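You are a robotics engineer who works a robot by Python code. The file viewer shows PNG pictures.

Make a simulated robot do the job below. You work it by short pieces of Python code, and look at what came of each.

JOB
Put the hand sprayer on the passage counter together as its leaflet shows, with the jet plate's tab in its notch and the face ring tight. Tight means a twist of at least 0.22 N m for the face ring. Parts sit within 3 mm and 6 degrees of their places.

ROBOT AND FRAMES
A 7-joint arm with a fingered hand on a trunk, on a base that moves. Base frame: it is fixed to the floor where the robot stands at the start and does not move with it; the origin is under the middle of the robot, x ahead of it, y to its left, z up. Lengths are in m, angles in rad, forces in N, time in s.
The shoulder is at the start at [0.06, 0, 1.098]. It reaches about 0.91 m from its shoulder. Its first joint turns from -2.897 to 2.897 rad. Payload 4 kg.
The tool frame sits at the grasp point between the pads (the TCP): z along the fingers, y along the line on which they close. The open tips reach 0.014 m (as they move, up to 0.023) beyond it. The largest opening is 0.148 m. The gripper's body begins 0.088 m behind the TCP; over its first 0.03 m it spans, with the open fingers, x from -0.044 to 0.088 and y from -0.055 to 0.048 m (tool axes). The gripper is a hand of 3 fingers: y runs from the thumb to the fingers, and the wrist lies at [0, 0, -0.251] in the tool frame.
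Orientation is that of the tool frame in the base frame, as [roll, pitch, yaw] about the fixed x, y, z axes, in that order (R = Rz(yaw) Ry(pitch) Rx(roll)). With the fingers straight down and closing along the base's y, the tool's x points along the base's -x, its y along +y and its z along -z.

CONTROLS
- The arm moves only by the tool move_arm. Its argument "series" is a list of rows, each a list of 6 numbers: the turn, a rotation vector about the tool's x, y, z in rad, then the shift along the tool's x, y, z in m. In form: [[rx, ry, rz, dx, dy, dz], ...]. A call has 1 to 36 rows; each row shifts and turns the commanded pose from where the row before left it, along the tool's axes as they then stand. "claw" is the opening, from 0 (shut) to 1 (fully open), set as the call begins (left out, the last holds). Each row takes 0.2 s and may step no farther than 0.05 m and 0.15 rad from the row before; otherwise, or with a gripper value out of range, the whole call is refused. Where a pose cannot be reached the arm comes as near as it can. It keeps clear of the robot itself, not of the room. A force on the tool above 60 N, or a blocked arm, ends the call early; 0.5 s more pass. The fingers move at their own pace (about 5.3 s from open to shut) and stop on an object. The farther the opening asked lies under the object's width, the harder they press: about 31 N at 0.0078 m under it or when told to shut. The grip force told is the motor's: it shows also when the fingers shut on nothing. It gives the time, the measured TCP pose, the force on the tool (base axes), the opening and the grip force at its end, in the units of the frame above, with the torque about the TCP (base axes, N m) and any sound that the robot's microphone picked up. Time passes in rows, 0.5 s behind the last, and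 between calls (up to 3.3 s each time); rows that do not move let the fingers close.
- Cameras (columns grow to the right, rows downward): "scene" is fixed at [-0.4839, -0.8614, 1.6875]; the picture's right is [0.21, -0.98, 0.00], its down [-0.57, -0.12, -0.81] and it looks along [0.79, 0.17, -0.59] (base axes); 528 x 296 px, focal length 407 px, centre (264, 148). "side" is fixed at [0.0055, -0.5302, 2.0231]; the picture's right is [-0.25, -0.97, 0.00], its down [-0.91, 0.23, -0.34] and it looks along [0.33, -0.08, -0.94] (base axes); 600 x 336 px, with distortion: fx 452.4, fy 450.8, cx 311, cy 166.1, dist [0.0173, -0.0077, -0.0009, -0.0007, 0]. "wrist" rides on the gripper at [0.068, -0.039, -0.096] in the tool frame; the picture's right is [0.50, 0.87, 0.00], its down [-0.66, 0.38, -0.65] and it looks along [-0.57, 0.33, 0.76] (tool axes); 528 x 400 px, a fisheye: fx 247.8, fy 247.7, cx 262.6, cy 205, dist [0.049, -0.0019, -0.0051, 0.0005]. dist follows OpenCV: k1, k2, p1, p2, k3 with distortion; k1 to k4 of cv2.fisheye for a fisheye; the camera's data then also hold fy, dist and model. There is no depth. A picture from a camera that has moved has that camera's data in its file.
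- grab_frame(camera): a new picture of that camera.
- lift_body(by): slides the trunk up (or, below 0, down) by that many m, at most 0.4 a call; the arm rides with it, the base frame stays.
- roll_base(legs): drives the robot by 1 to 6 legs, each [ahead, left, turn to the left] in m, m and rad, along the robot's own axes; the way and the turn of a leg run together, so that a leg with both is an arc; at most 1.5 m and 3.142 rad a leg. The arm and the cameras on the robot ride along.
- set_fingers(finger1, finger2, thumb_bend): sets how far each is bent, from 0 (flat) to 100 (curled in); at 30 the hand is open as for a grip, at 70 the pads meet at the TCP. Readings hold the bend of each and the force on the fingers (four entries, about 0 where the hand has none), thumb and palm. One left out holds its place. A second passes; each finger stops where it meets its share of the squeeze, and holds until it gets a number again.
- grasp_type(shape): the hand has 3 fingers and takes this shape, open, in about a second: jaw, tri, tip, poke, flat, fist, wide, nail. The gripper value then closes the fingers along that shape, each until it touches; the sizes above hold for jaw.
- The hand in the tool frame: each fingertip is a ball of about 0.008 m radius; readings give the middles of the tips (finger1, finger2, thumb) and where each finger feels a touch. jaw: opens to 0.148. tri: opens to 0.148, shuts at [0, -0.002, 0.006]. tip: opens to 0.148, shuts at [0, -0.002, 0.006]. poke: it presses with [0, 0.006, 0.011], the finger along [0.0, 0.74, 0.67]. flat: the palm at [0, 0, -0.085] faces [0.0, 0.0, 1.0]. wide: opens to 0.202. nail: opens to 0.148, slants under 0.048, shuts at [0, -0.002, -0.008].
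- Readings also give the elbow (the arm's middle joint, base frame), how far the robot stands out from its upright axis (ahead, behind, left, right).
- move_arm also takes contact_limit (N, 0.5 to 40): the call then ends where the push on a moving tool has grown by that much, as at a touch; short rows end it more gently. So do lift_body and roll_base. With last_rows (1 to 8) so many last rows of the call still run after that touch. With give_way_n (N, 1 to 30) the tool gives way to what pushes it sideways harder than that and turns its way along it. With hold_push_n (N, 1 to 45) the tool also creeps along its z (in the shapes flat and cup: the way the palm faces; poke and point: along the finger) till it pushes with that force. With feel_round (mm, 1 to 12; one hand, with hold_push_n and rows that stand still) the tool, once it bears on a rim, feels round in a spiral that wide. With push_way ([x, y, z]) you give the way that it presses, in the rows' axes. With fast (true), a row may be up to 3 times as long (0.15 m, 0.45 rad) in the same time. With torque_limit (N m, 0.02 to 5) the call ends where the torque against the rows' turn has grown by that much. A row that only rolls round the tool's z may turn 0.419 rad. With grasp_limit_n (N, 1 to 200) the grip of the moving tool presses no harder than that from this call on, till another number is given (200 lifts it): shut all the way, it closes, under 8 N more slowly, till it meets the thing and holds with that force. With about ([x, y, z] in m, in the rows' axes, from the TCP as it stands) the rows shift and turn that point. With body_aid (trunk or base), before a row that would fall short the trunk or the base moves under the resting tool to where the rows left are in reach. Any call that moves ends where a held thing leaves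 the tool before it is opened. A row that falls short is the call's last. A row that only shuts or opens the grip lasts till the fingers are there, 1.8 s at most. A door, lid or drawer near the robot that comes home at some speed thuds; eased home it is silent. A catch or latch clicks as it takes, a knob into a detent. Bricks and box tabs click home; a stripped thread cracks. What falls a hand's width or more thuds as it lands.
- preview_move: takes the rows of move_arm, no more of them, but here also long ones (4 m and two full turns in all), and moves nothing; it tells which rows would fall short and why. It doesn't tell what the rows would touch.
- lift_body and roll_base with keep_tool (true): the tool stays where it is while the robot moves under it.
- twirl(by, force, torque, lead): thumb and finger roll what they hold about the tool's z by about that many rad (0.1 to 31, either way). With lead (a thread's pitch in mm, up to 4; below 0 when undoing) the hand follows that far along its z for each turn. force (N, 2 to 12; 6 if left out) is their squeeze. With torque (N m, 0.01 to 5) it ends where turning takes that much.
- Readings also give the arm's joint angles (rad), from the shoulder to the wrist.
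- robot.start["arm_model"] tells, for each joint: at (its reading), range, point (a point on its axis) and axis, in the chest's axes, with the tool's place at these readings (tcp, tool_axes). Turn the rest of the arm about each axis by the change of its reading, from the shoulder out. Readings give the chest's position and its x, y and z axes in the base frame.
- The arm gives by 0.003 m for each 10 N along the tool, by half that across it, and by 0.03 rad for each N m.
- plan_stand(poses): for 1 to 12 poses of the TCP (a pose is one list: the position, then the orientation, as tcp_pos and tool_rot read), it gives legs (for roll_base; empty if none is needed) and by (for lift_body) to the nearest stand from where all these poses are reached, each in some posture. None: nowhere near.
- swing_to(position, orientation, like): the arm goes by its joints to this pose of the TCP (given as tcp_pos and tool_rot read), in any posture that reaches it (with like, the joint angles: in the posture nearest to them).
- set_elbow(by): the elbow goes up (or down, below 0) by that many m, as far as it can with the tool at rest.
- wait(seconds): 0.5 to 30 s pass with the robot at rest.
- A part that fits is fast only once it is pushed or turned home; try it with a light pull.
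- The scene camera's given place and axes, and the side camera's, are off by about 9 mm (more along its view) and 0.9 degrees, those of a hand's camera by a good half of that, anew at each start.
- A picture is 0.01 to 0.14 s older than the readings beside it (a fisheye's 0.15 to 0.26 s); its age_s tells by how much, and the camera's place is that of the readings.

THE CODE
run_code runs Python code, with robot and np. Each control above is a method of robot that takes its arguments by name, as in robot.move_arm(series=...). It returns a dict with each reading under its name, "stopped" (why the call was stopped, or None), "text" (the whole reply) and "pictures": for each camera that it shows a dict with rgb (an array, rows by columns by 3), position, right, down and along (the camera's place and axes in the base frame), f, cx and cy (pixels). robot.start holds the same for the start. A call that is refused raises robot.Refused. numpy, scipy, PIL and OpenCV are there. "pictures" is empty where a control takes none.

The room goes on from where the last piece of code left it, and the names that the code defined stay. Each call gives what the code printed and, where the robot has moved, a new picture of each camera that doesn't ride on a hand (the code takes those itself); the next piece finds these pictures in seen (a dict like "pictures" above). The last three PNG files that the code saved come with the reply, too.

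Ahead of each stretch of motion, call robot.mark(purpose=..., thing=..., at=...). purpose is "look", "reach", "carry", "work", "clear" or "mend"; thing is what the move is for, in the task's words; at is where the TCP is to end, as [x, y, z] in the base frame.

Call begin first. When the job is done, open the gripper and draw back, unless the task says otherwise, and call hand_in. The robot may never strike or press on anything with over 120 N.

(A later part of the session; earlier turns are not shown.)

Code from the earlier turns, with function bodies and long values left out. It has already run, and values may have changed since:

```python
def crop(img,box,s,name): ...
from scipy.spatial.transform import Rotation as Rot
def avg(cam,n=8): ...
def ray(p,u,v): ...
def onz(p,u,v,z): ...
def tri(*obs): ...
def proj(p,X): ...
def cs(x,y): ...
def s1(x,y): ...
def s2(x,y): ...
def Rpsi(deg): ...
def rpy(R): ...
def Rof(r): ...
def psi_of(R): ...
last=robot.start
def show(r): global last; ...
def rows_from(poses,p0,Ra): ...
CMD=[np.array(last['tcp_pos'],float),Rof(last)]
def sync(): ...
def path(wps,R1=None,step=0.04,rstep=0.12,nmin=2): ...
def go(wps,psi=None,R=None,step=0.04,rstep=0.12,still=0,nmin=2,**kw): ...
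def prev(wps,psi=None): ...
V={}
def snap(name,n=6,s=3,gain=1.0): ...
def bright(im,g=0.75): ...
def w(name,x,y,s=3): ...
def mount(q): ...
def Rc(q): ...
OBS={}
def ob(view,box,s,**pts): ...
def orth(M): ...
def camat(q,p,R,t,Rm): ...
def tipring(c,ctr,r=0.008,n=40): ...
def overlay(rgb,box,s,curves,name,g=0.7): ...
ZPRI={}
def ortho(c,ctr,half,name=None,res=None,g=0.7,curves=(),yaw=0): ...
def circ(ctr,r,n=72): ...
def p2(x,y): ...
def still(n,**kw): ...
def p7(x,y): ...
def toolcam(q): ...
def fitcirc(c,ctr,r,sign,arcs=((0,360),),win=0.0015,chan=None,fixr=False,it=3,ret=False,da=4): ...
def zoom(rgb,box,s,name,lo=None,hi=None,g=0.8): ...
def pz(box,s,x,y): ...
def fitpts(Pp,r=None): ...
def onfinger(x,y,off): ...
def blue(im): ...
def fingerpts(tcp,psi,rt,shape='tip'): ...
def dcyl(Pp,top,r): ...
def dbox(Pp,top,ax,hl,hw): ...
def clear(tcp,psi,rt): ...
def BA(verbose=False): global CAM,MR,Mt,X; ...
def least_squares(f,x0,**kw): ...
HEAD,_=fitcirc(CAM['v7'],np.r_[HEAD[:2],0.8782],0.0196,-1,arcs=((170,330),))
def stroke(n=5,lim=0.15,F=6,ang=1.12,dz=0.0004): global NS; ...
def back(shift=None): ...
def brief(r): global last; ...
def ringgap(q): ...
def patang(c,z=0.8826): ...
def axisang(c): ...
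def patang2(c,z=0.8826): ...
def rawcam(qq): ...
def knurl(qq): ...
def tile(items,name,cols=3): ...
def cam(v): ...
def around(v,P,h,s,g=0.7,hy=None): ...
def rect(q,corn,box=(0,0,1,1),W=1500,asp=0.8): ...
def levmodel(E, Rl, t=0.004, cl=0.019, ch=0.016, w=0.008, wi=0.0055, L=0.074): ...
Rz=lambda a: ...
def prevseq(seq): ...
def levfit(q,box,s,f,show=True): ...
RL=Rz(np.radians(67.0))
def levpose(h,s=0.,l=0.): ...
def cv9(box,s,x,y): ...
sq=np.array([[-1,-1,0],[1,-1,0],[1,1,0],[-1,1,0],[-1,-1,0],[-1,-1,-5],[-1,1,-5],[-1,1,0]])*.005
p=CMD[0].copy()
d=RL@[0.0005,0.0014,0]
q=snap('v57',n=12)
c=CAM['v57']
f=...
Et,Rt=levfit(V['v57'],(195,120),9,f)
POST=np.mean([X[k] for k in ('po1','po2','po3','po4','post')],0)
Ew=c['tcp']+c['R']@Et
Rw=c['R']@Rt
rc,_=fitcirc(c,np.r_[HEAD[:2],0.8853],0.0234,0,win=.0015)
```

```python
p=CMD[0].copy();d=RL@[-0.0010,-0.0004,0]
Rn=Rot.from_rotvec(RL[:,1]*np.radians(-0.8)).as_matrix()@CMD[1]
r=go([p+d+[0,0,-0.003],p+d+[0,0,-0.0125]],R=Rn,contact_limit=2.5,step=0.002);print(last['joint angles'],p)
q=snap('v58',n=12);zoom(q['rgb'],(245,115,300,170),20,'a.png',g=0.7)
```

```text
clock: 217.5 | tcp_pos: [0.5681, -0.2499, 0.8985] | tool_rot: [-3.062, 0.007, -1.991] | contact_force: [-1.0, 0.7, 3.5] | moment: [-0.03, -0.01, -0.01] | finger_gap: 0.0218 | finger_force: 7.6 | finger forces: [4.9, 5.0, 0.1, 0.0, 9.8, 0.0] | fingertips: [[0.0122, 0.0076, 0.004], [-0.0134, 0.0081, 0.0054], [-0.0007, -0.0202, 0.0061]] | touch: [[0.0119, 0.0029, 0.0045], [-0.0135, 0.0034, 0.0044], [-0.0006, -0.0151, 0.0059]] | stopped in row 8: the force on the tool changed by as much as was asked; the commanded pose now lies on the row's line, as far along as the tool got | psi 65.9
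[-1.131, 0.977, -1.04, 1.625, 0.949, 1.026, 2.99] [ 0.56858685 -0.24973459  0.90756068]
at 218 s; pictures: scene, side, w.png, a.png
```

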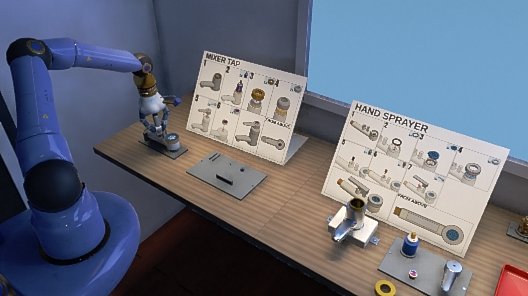

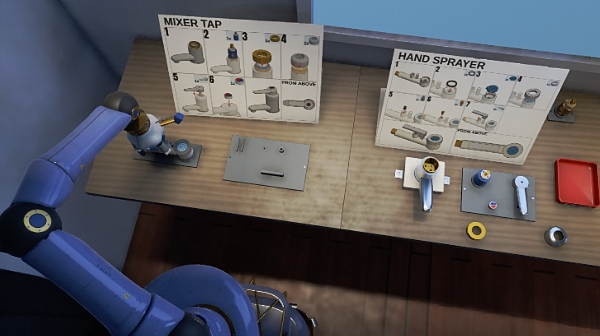

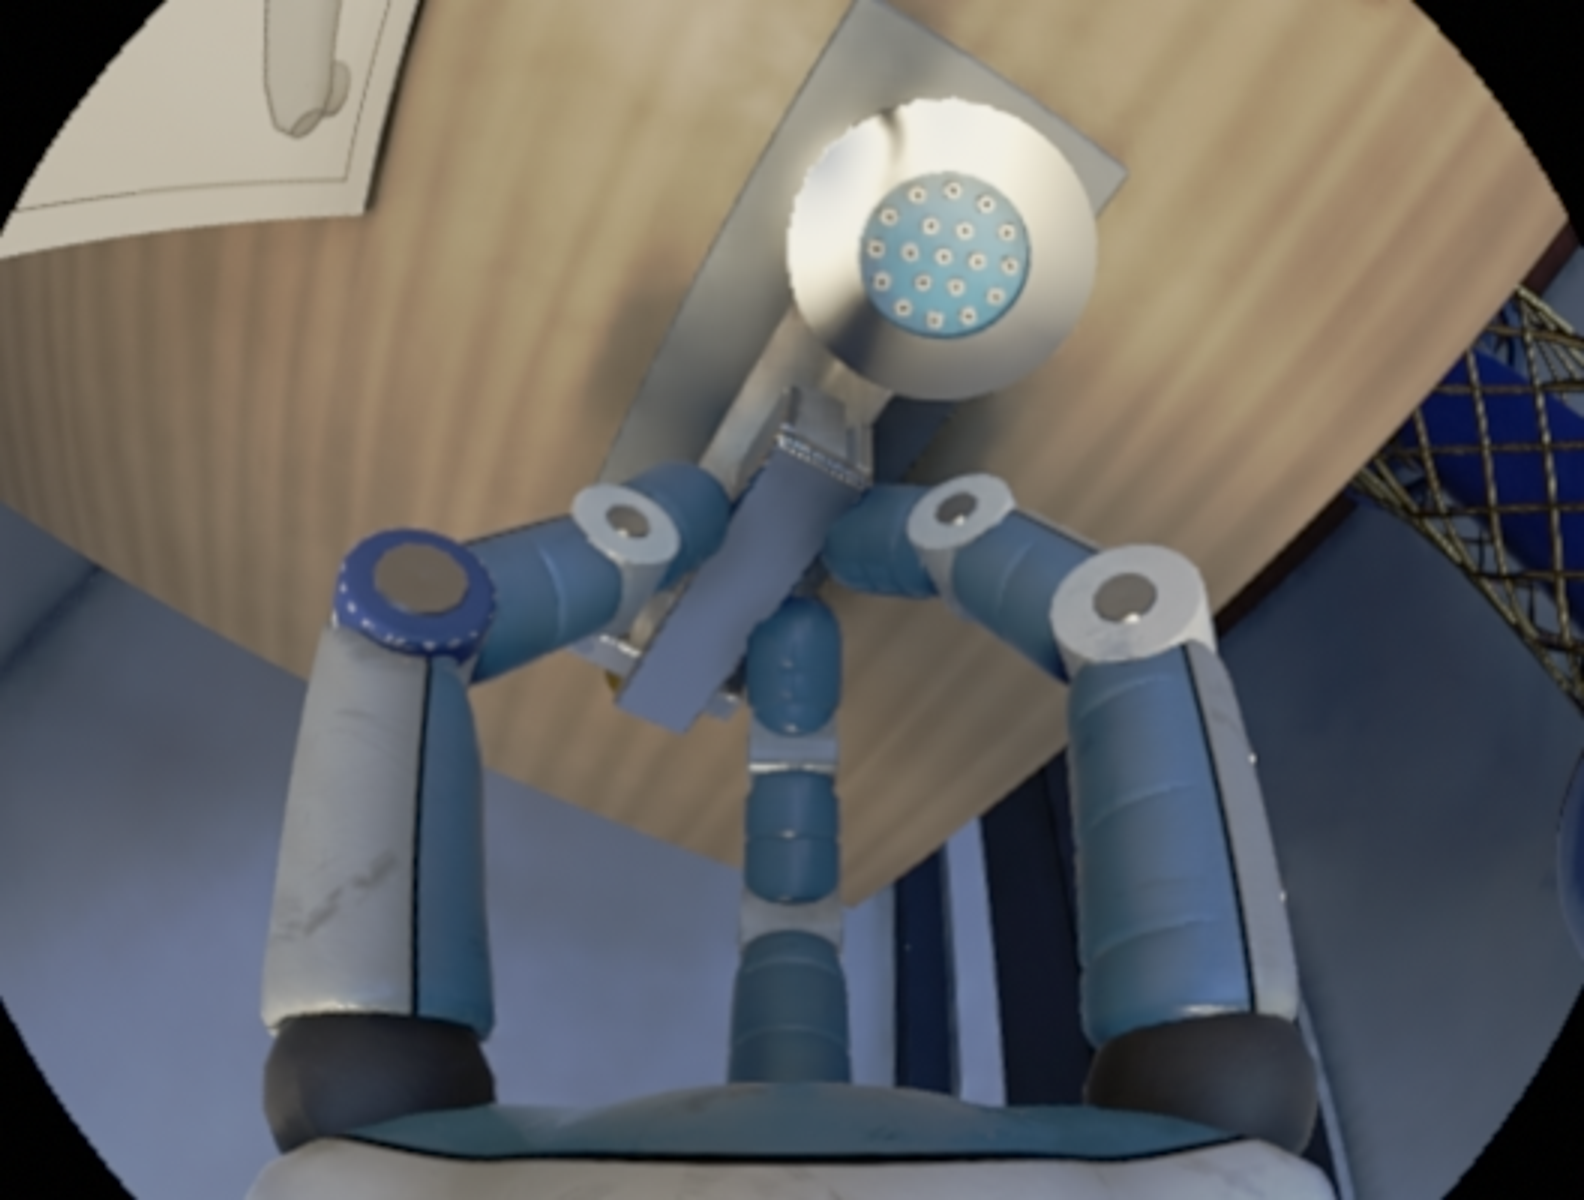

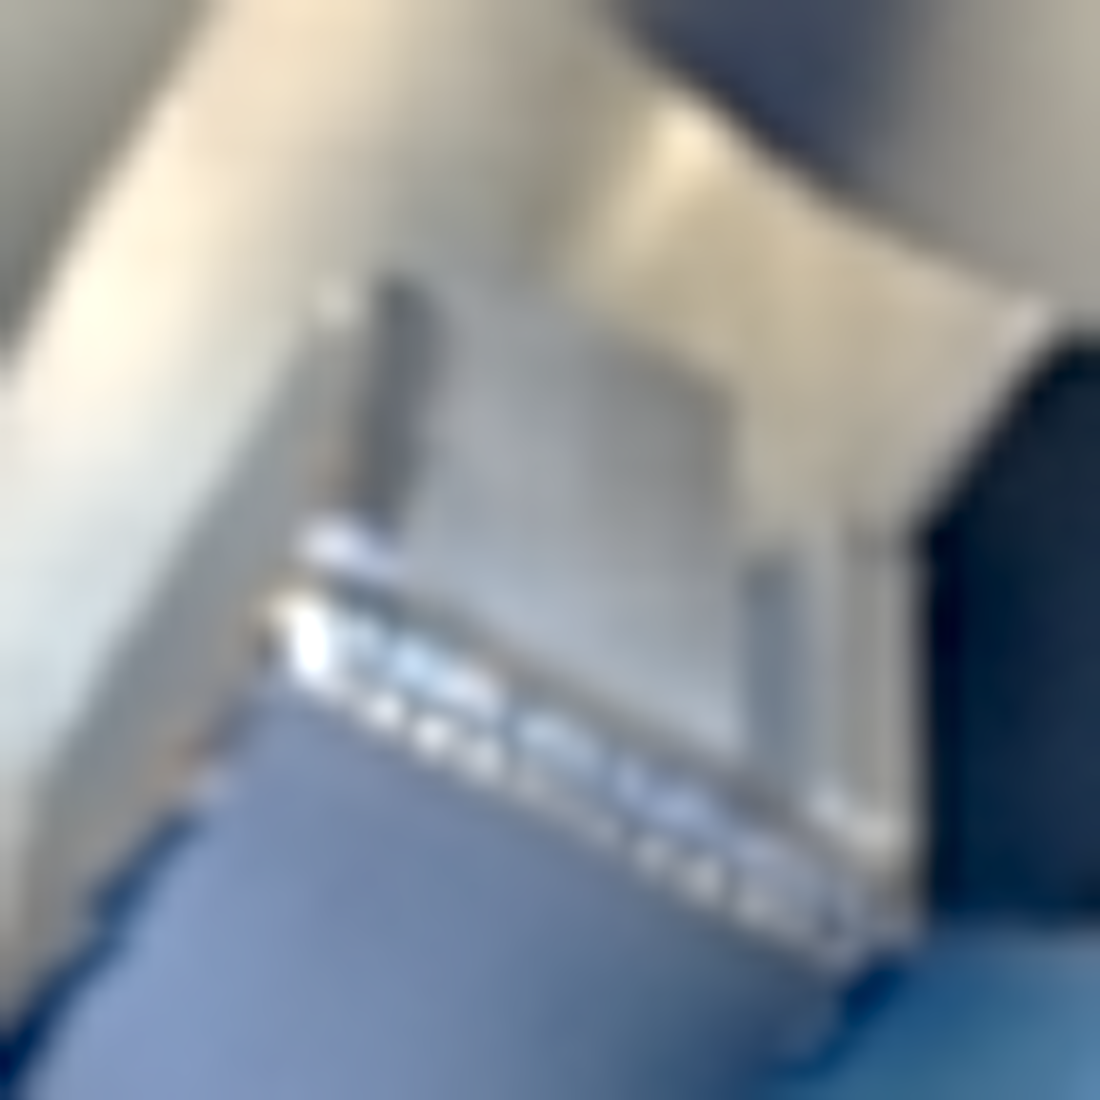

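```python
ob('v58',(0,0),3,pl_fr=(1129,174),jetc=(943.5,256.5),lf1=(363,214));ob('v57',(0,0),3,lf1=(383,207));ob('v56',(0,0),3,lf1=(404,209))
X['lf1']=onz(CAM['v57'],*OBS[('v57','lf1')],0.825);ZPRI['lf1']=(0.825,0.003)
BA()
def levrep(v,f):
    global Et,Rt
    c=CAM[v];print(c['tcp'].round(4),CMD[0].round(4))
    Et,Rt=levfit(V[v],(195,120),9,f);Ew=c['tcp']+c['R']@Et;Rw=c['R']@Rt
    print('E rel post',(RL.T@(Ew-POST)*1e3).round(1),'cheek bottom',(RL.T@(Ew+Rw@[0,0,-.0205]-POST)*1e3).round(1),'rot',np.degrees(Rot.from_matrix(RL.T@Rw).as_rotvec()).round(1))
    return Ew,Rw
c3=lambda x,y:((x/3-195)*9,(y/3-120)*9)
Ew,Rw=levrep('v58',dict(br=cv9((245,115),20,308,622),fr=cv9((245,115),20,852,962),cn=cv9((245,115),20,372,270),cf=cv9((245,115),20,848,520),fl=c3(684,735),bl=c3(614,705)))
c=CAM['v58'];overlay(V['v58']['rgb'],(195,120,325,255),9,[proj(c,m) for m in levmodel(Ew,Rw,t=.005,cl=.018,ch=.0155,w=.0085,wi=.0058)[:3]]+[proj(c,POST+sq@RL.T)],'a.png',g=0.8)
print('pattern',patang2(c,0.884))
Sx=avg('side',20);Cx=avg('scene',20)
tile([zoom(Cx['rgb'],(135,115,195,160),14,None),zoom(Sx['rgb'],(135,128,205,172),12,None)],'b.png',2)
```

```text
cost 409 894 mount [ 0.3 -1.1 -3.8  3.9  2.4 -7.5]
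[ 0.5689 -0.2504  0.8977] [ 0.5681 -0.2499  0.8985]
E tool [22.8 -7.4  1.6] rot(along,left,up) deg [5.  2.7 1.2] sd [0.2 0.2 0.6] [0.5 0.3 0.2] res [-0.3  0.2  0.4 -0.3  0.1  0.1 -0.2 -0.  -0.7  0.1  0.6 -0.1]
E rel post [-6.3 -0.3  6.5] cheek bottom [ -7.2  -0.3 -13.9] rot [-0.   2.5  0.4]
pattern 62.8
at 218 s; pictures: a.png, b.png
```

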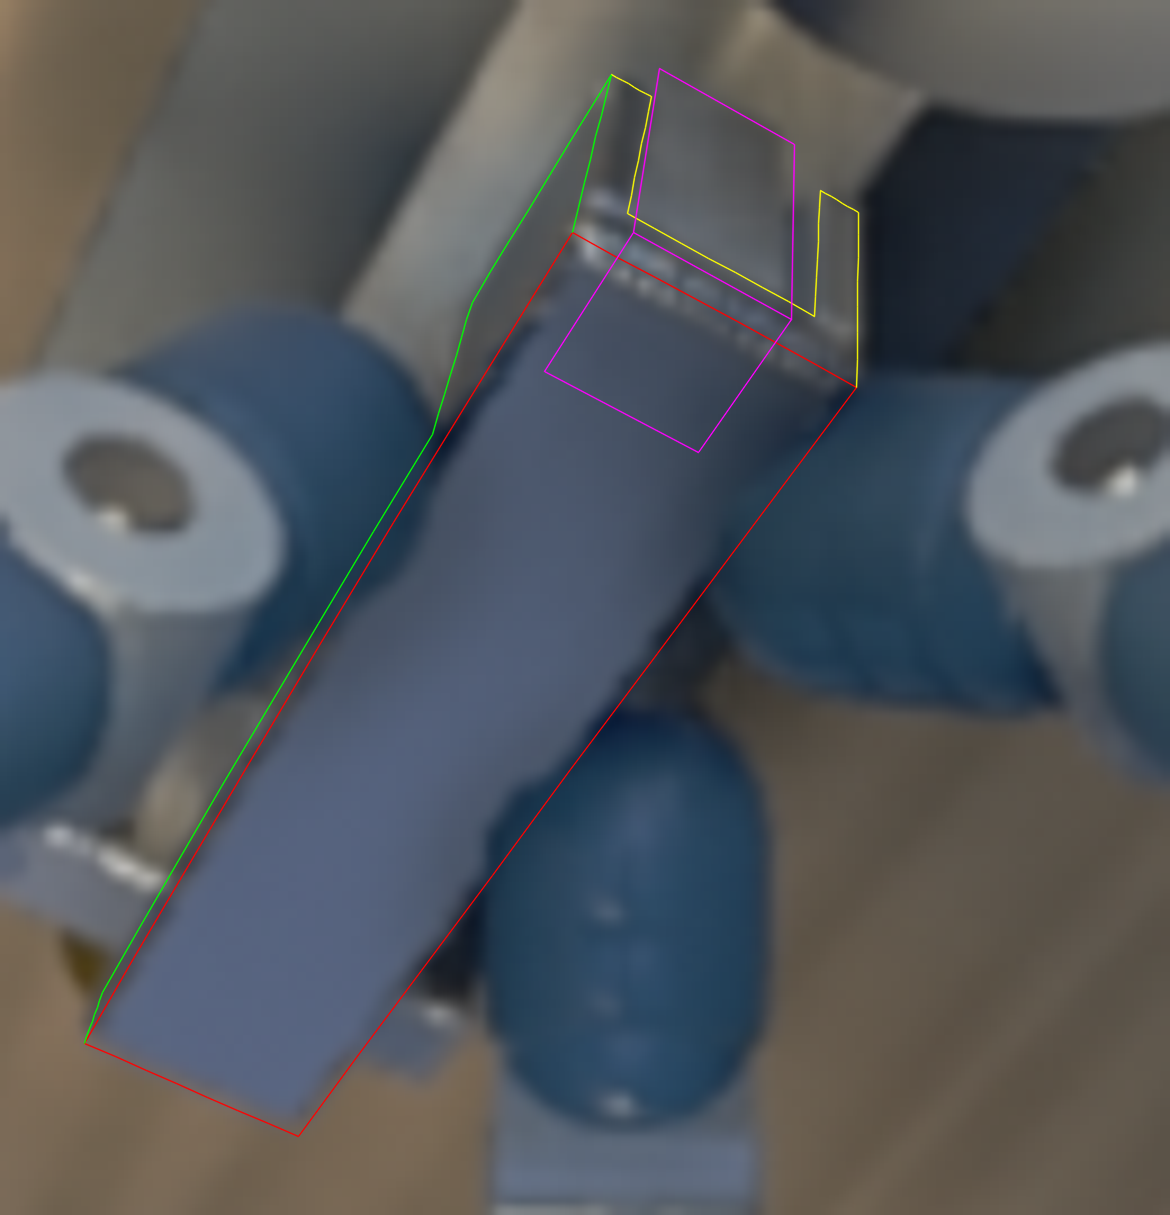

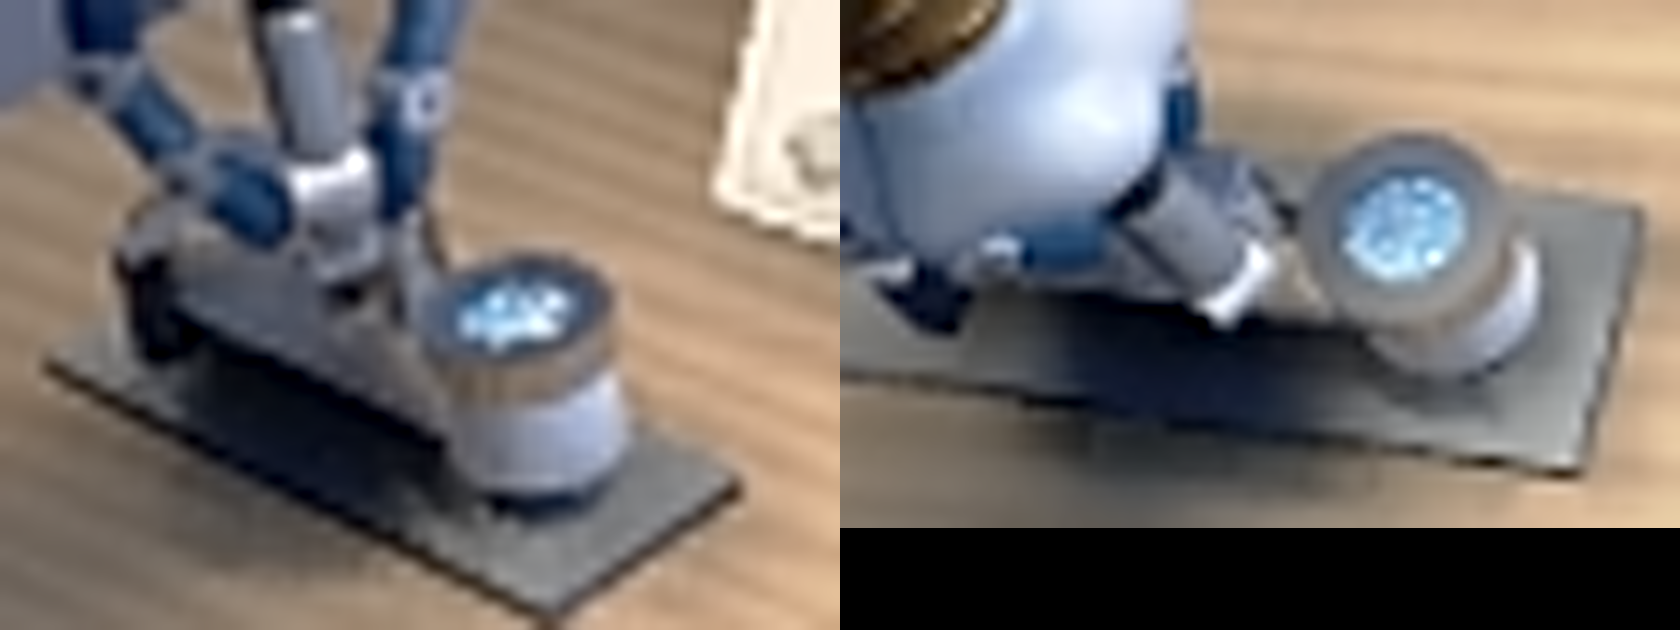

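```python
robot.mark(purpose='work',thing='lever',at=(CMD[0]+[0,0,-0.002]).round(4).tolist())
dR=Rot.from_rotvec(RL[:,1]*np.radians(-3.0)).as_matrix()
piv=POST+[0,0,0.003];p=piv+dR@(CMD[0]-piv)
r=go([p+[0,0,-0.0035]],R=dR@CMD[1],contact_limit=8,step=0.0006,rstep=0.012,grasp_limit_n=18,claw=0.008/0.1482,still=1);print(last['joint angles'])
q=snap('v59',n=12);zoom(q['rgb'],(245,115,300,170),20,'a.png',g=0.7);zoom(q['rgb'],(195,215,245,255),20,'b.png',g=0.7)
```

```text
clock: 219.3 | tcp_pos: [0.5689, -0.2516, 0.8962] | tool_rot: [-3.061, 0.062, -1.988] | contact_force: [-0.9, 1.3, 3.7] | moment: [-0.03, -0.05, -0.01] | finger_gap: 0.021 | finger_force: 17.7 | finger forces: [12.9, 13.3, 0.0, 0.0, 18.7, 0.0] | fingertips: [[0.0062, 0.0097, 0.0016], [-0.0067, 0.0069, 0.0022], [-0.0001, -0.0186, 0.0062]] | touch: [[0.0041, 0.005, 0.0048], [-0.0049, 0.0039, 0.0018], [0.0002, -0.0149, 0.0046]] | heard: snap | psi 66.1
  meas-cmd mm [ 0.9 -1.4  0.3] rot [ 0.0016 -0.0029  0.0029]
[-1.1, 0.953, -1.011, 1.649, 0.991, 1.007, 2.936]
at 219 s; pictures: scene, side, w.png, a.png, b.png
```

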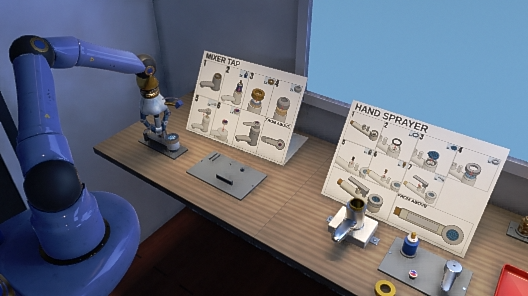

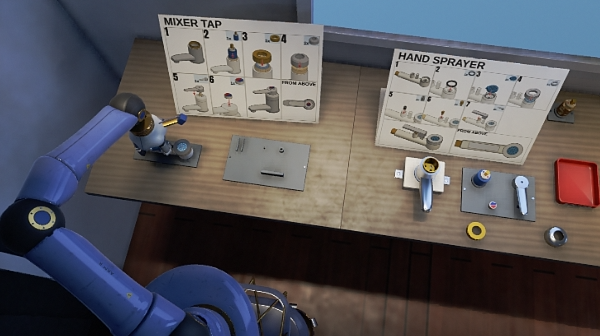

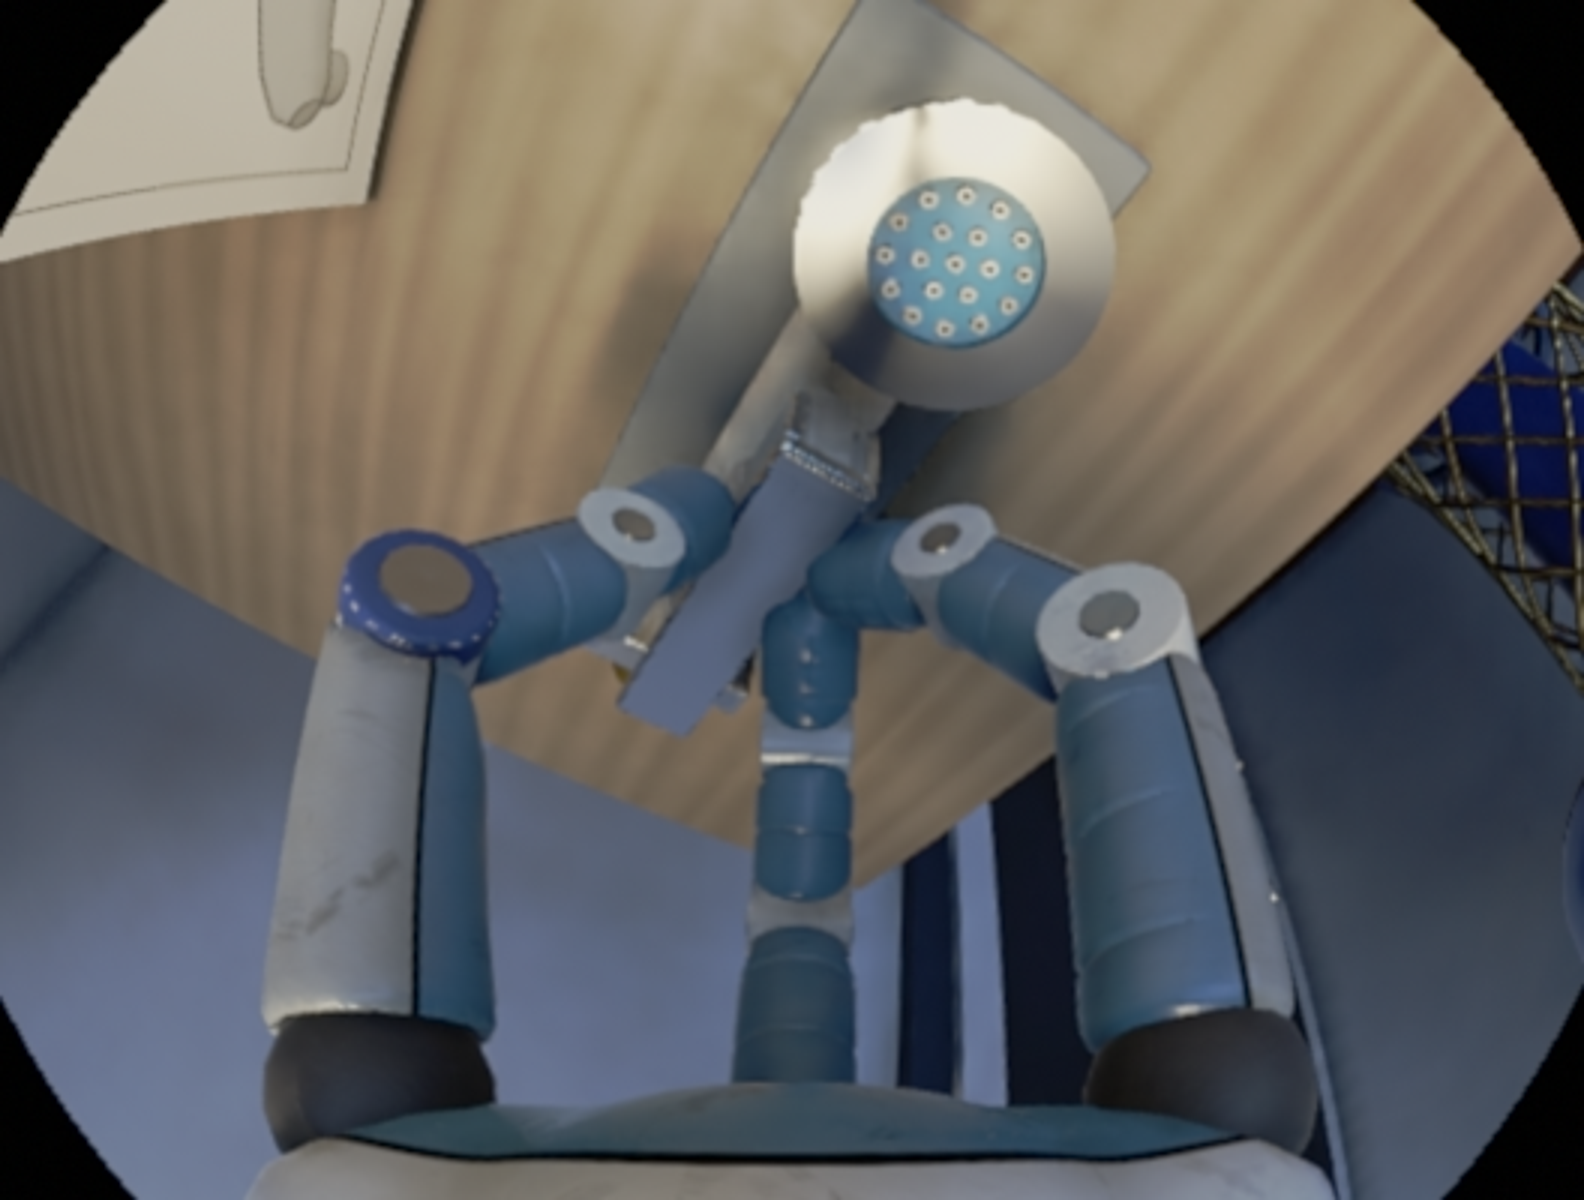

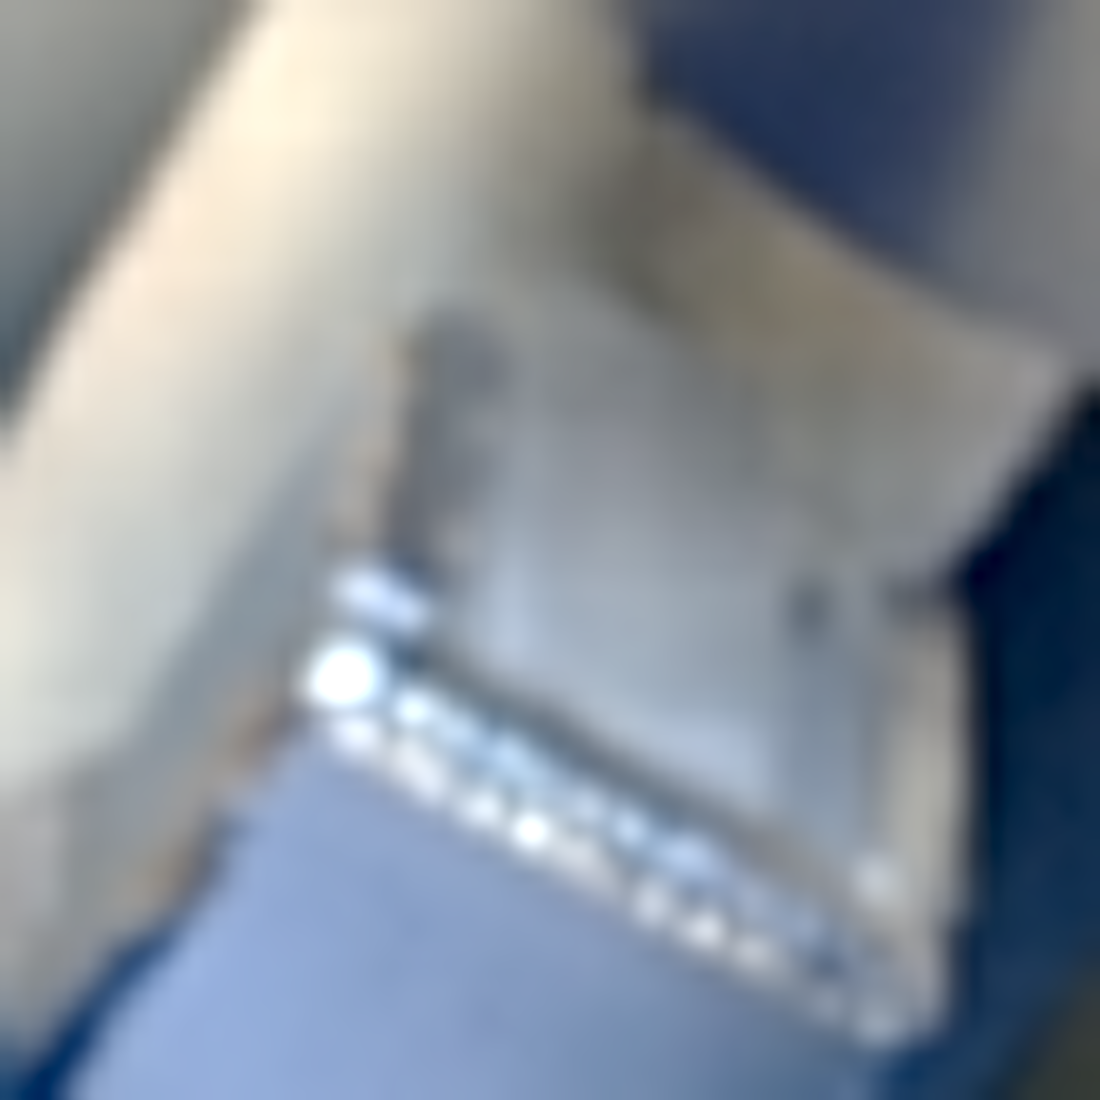

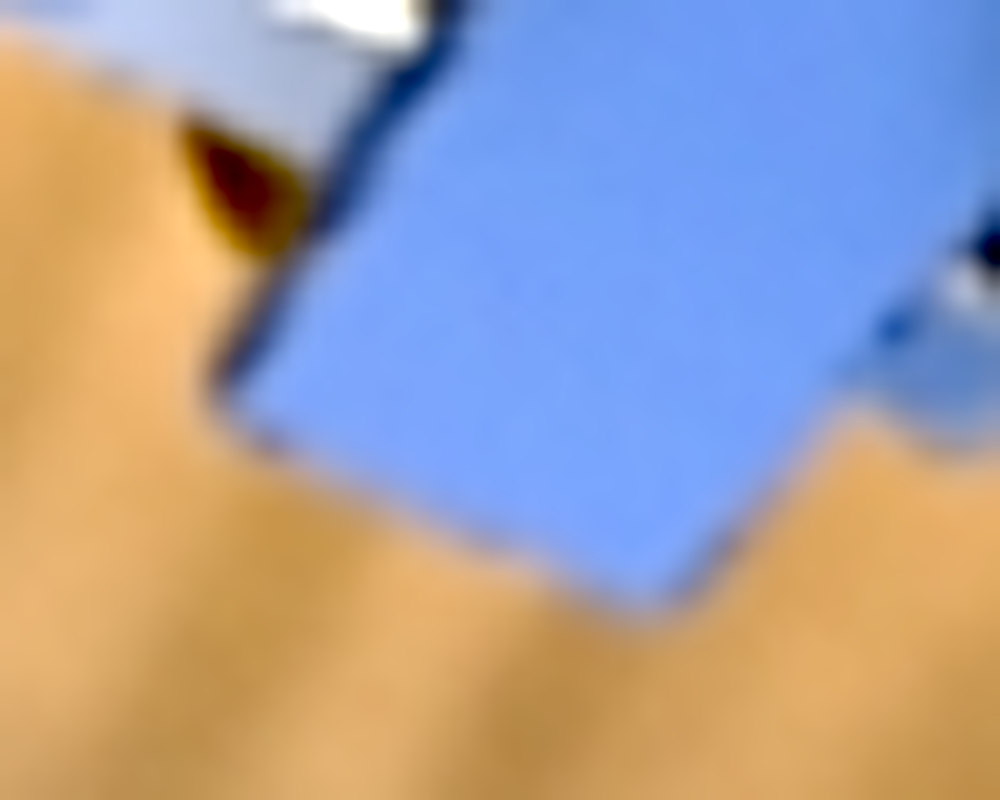

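```python
ob('v59',(0,0),3,pl_fr=(1153,166),jetc=(955,264.5),lf1=(366,204))
BA()
Ew,Rw=levrep('v59',dict(br=cv9((245,115),20,345,678),fr=cv9((245,115),20,895,1020),cn=cv9((245,115),20,435,305),cf=cv9((245,115),20,905,560),fl=cv9((195,215),20,660,628),bl=cv9((195,215),20,200,415)))
print('pattern',patang2(CAM['v59'],0.884))
robot.mark(purpose='work',thing='lever',at=(CMD[0]+[0,0,0.003]).round(4).tolist())
r=go([CMD[0]+[0,0,0.0032]],contact_limit=6.5,step=0.0008,still=3)
q=snap('v60',n=12);zoom(q['rgb'],(245,115,300,170),20,'a.png',g=0.7);zoom(q['rgb'],(195,215,245,255),20,'b.png',g=0.7)
```

```text
cost 413 906 mount [ 0.3 -1.1 -3.5  3.9  2.4 -7.6]
[ 0.5696 -0.2508  0.8955] [ 0.568  -0.2502  0.8959]
E tool [23.  -6.6 -0.6] rot(along,left,up) deg [6.1 3.8 0.6] sd [0.2 0.2 0.6] [0.5 0.3 0.2] res [-0.2 -0.2  0.4 -0.  -0.2 -0.  -0.1  0.3 -0.5 -0.   0.6 -0.1]
E rel post [-6.6 -0.1  5.3] cheek bottom [ -6.8   0.3 -15.2] rot [ 1.   0.4 -0.2]
pattern 62.7
clock: 221.2 | tcp_pos: [0.5701, -0.2515, 0.8975] | tool_rot: [-3.062, 0.062, -1.988] | contact_force: [-0.3, 3.7, -3.0] | mean force: [-0.64, 2.4, -2.95] | moment: [-0.01, -0.06, 0.02] | finger_gap: 0.0204 | finger_force: 17.9 | finger forces: [12.2, 13.6, 0.0, 0.0, 19.2, 0.0] | fingertips: [[0.0058, 0.008, 0.0023], [-0.0067, 0.0069, 0.0022], [-0.0001, -0.0186, 0.0062]] | touch: [[0.0043, 0.0037, 0.0055], [-0.006, 0.0041, 0.0018], [0.0012, -0.0149, 0.0065]] | psi 66.1
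  meas-cmd mm [ 2.1 -1.3 -1.6] rot [ 0.002 -0.002  0.003]
at 221 s; pictures: scene, side, w.png, a.png, b.png
```

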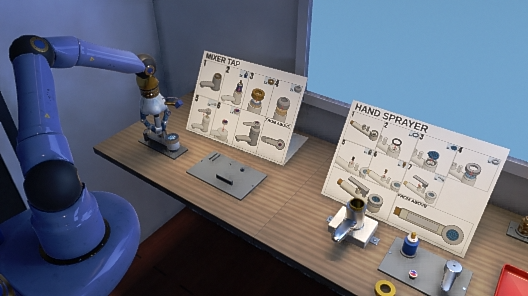

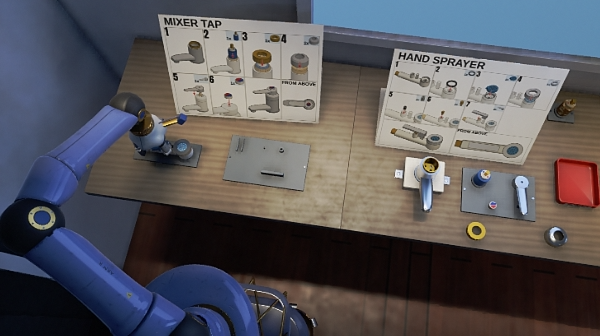

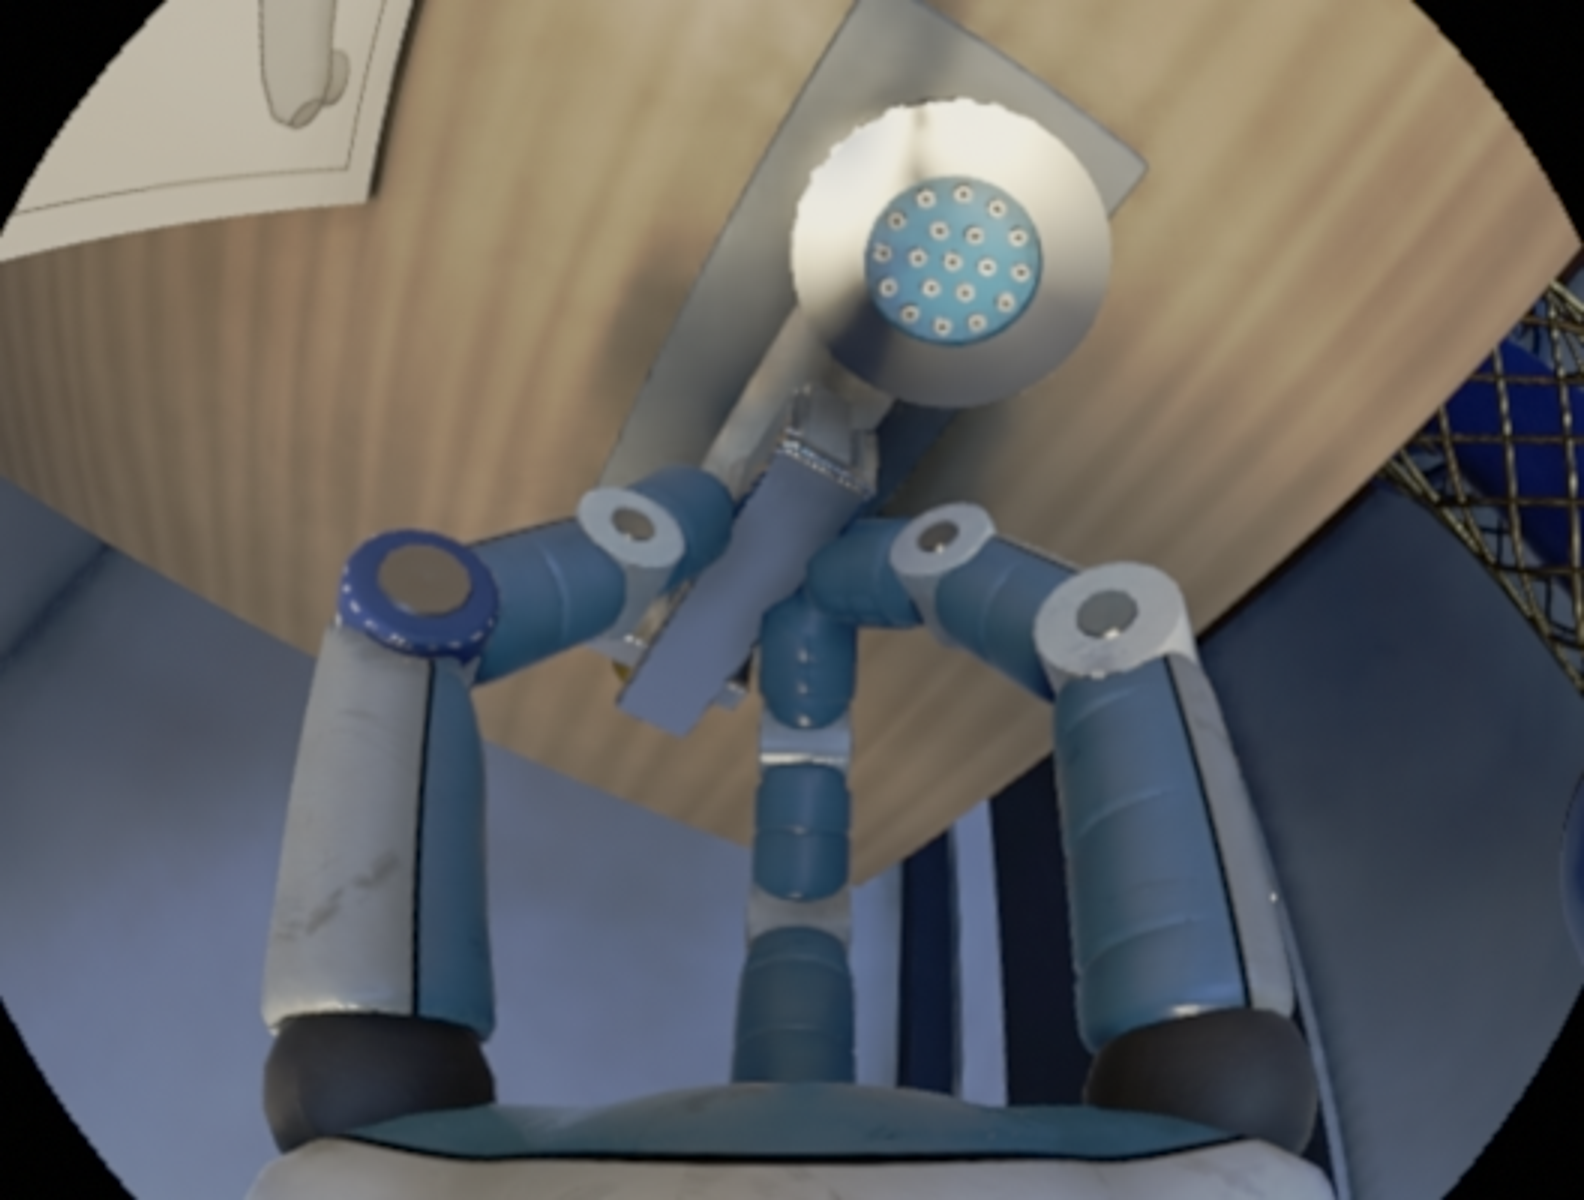

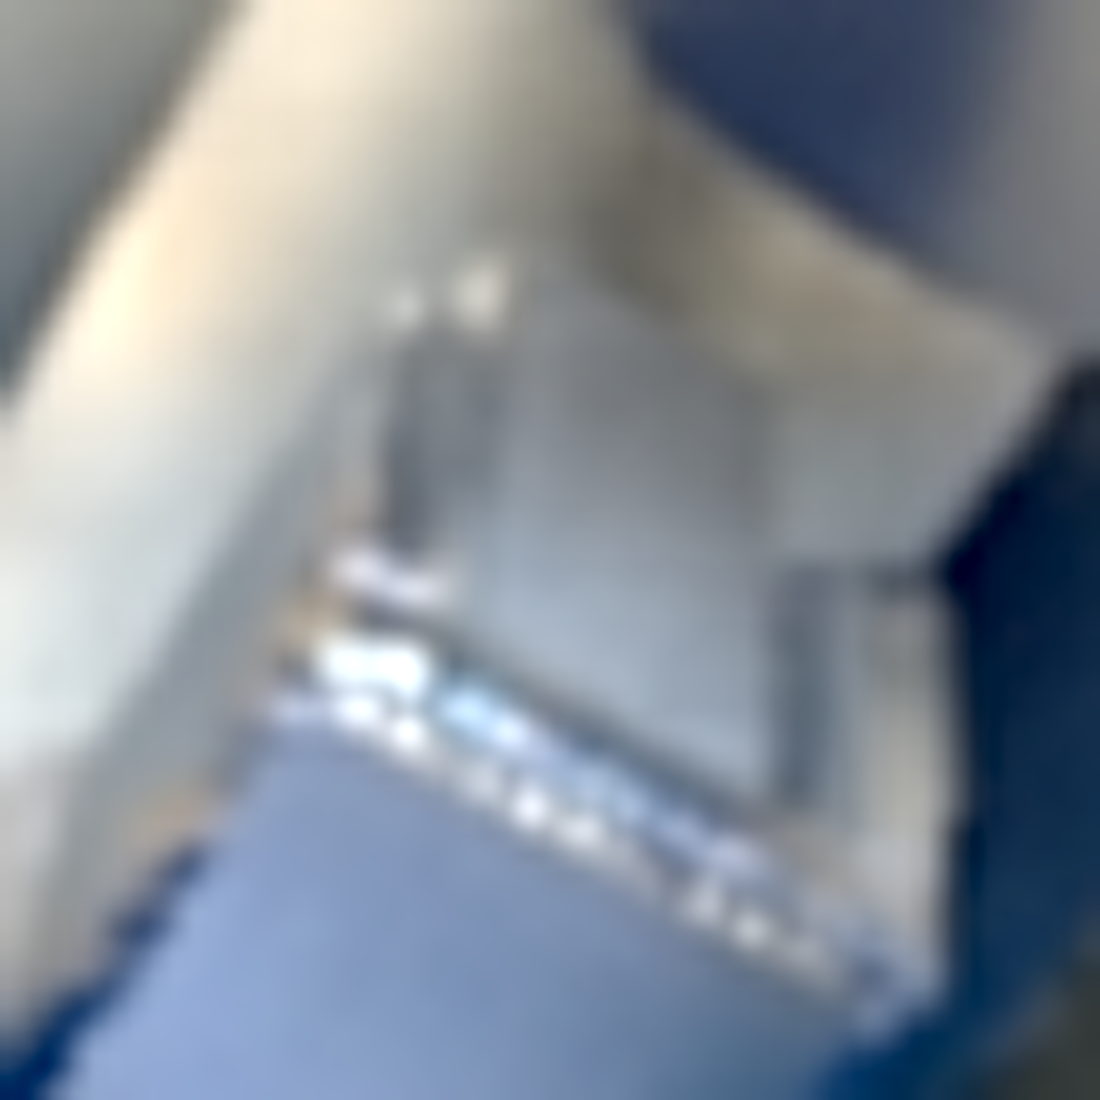

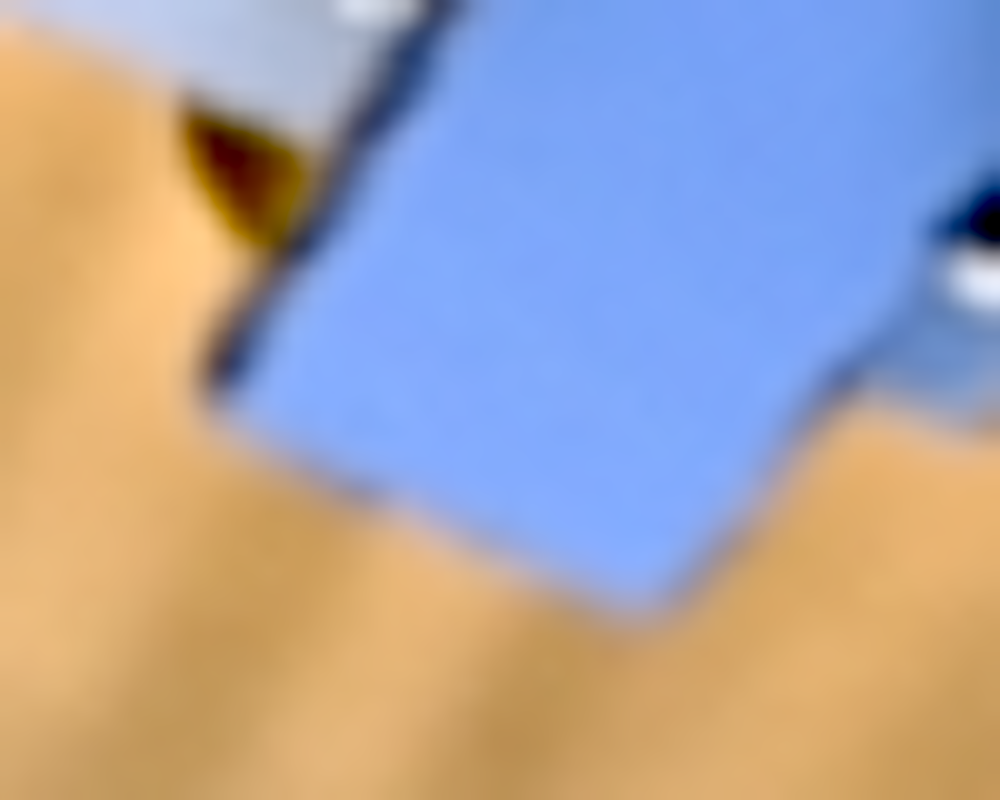

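```python
end=[0.455,-0.275,0.975]
wps=[CMD[0]+[0,0,0.032],end]
prev(wps,70)
robot.mark(purpose='clear',thing='hand sprayer',at=end)
r=still(3,claw=0.048/0.1482)
if r['finger_gap']>0.04 and max(r['finger forces'])<0.6:
    r=go(wps,psi=70,claw=0.6,step=0.03,still=2)
q=snap('v61',n=12)
Sx=avg('side',20);Cx=avg('scene',20)
tile([zoom(Cx['rgb'],(135,115,195,160),14,None),zoom(Sx['rgb'],(130,128,205,172),12,None)],'b.png',2)
tile([around('v61',POST+RL@[.02,0,-.01],85,8,g=.7)],'a.png',1)
```

```text
5 every row is in reach
fingertips at the last pose, as now bent (base frame): [[0.446, -0.28, 0.971], [0.45, -0.267, 0.971], [0.473, -0.283, 0.967]]
clock: 223.0 | tcp_pos: [0.5685, -0.2526, 0.8981] | tool_rot: [-3.062, 0.062, -1.99] | contact_force: [0.7, -0.3, 0.8] | mean force: [-0.35, 0.67, -0.67] | moment: [0.0, 0.01, -0.01] | finger_gap: 0.0485 | finger_force: 0.0 | finger forces: [0.0, 0.1, 0.0, 0.1, 0.1, 0.1] | fingertips: [[0.0281, 0.0158, 0.0055], [-0.0265, 0.0164, 0.0064], [-0.0002, -0.0321, 0.0058]] | psi 66.0
clock: 224.9 | tcp_pos: [0.4546, -0.2766, 0.9707] | tool_rot: [-3.14, -0.001, -1.919] | contact_force: [0.4, -0.3, -1.1] | mean force: [-0.5, -0.32, 0.0] | moment: [-0.01, 0.01, -0.01] | finger_gap: 0.088 | finger_force: 0.0 | finger forces: [0.1, 0.1, 0.0, 0.0, 0.0, 0.1] | fingertips: [[0.0447, 0.0263, 0.0064], [-0.0453, 0.0259, 0.0059], [-0.0002, -0.0522, 0.006]] | psi 70.0
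  meas-cmd mm [-0.4 -1.6 -4.3] rot [-0.0015 -0.0012  0.0009]
v61 (np.int64(40), np.int64(52), np.int64(210), np.int64(222))
at 225 s; pictures: scene, side, w.png, b.png, a.png
```

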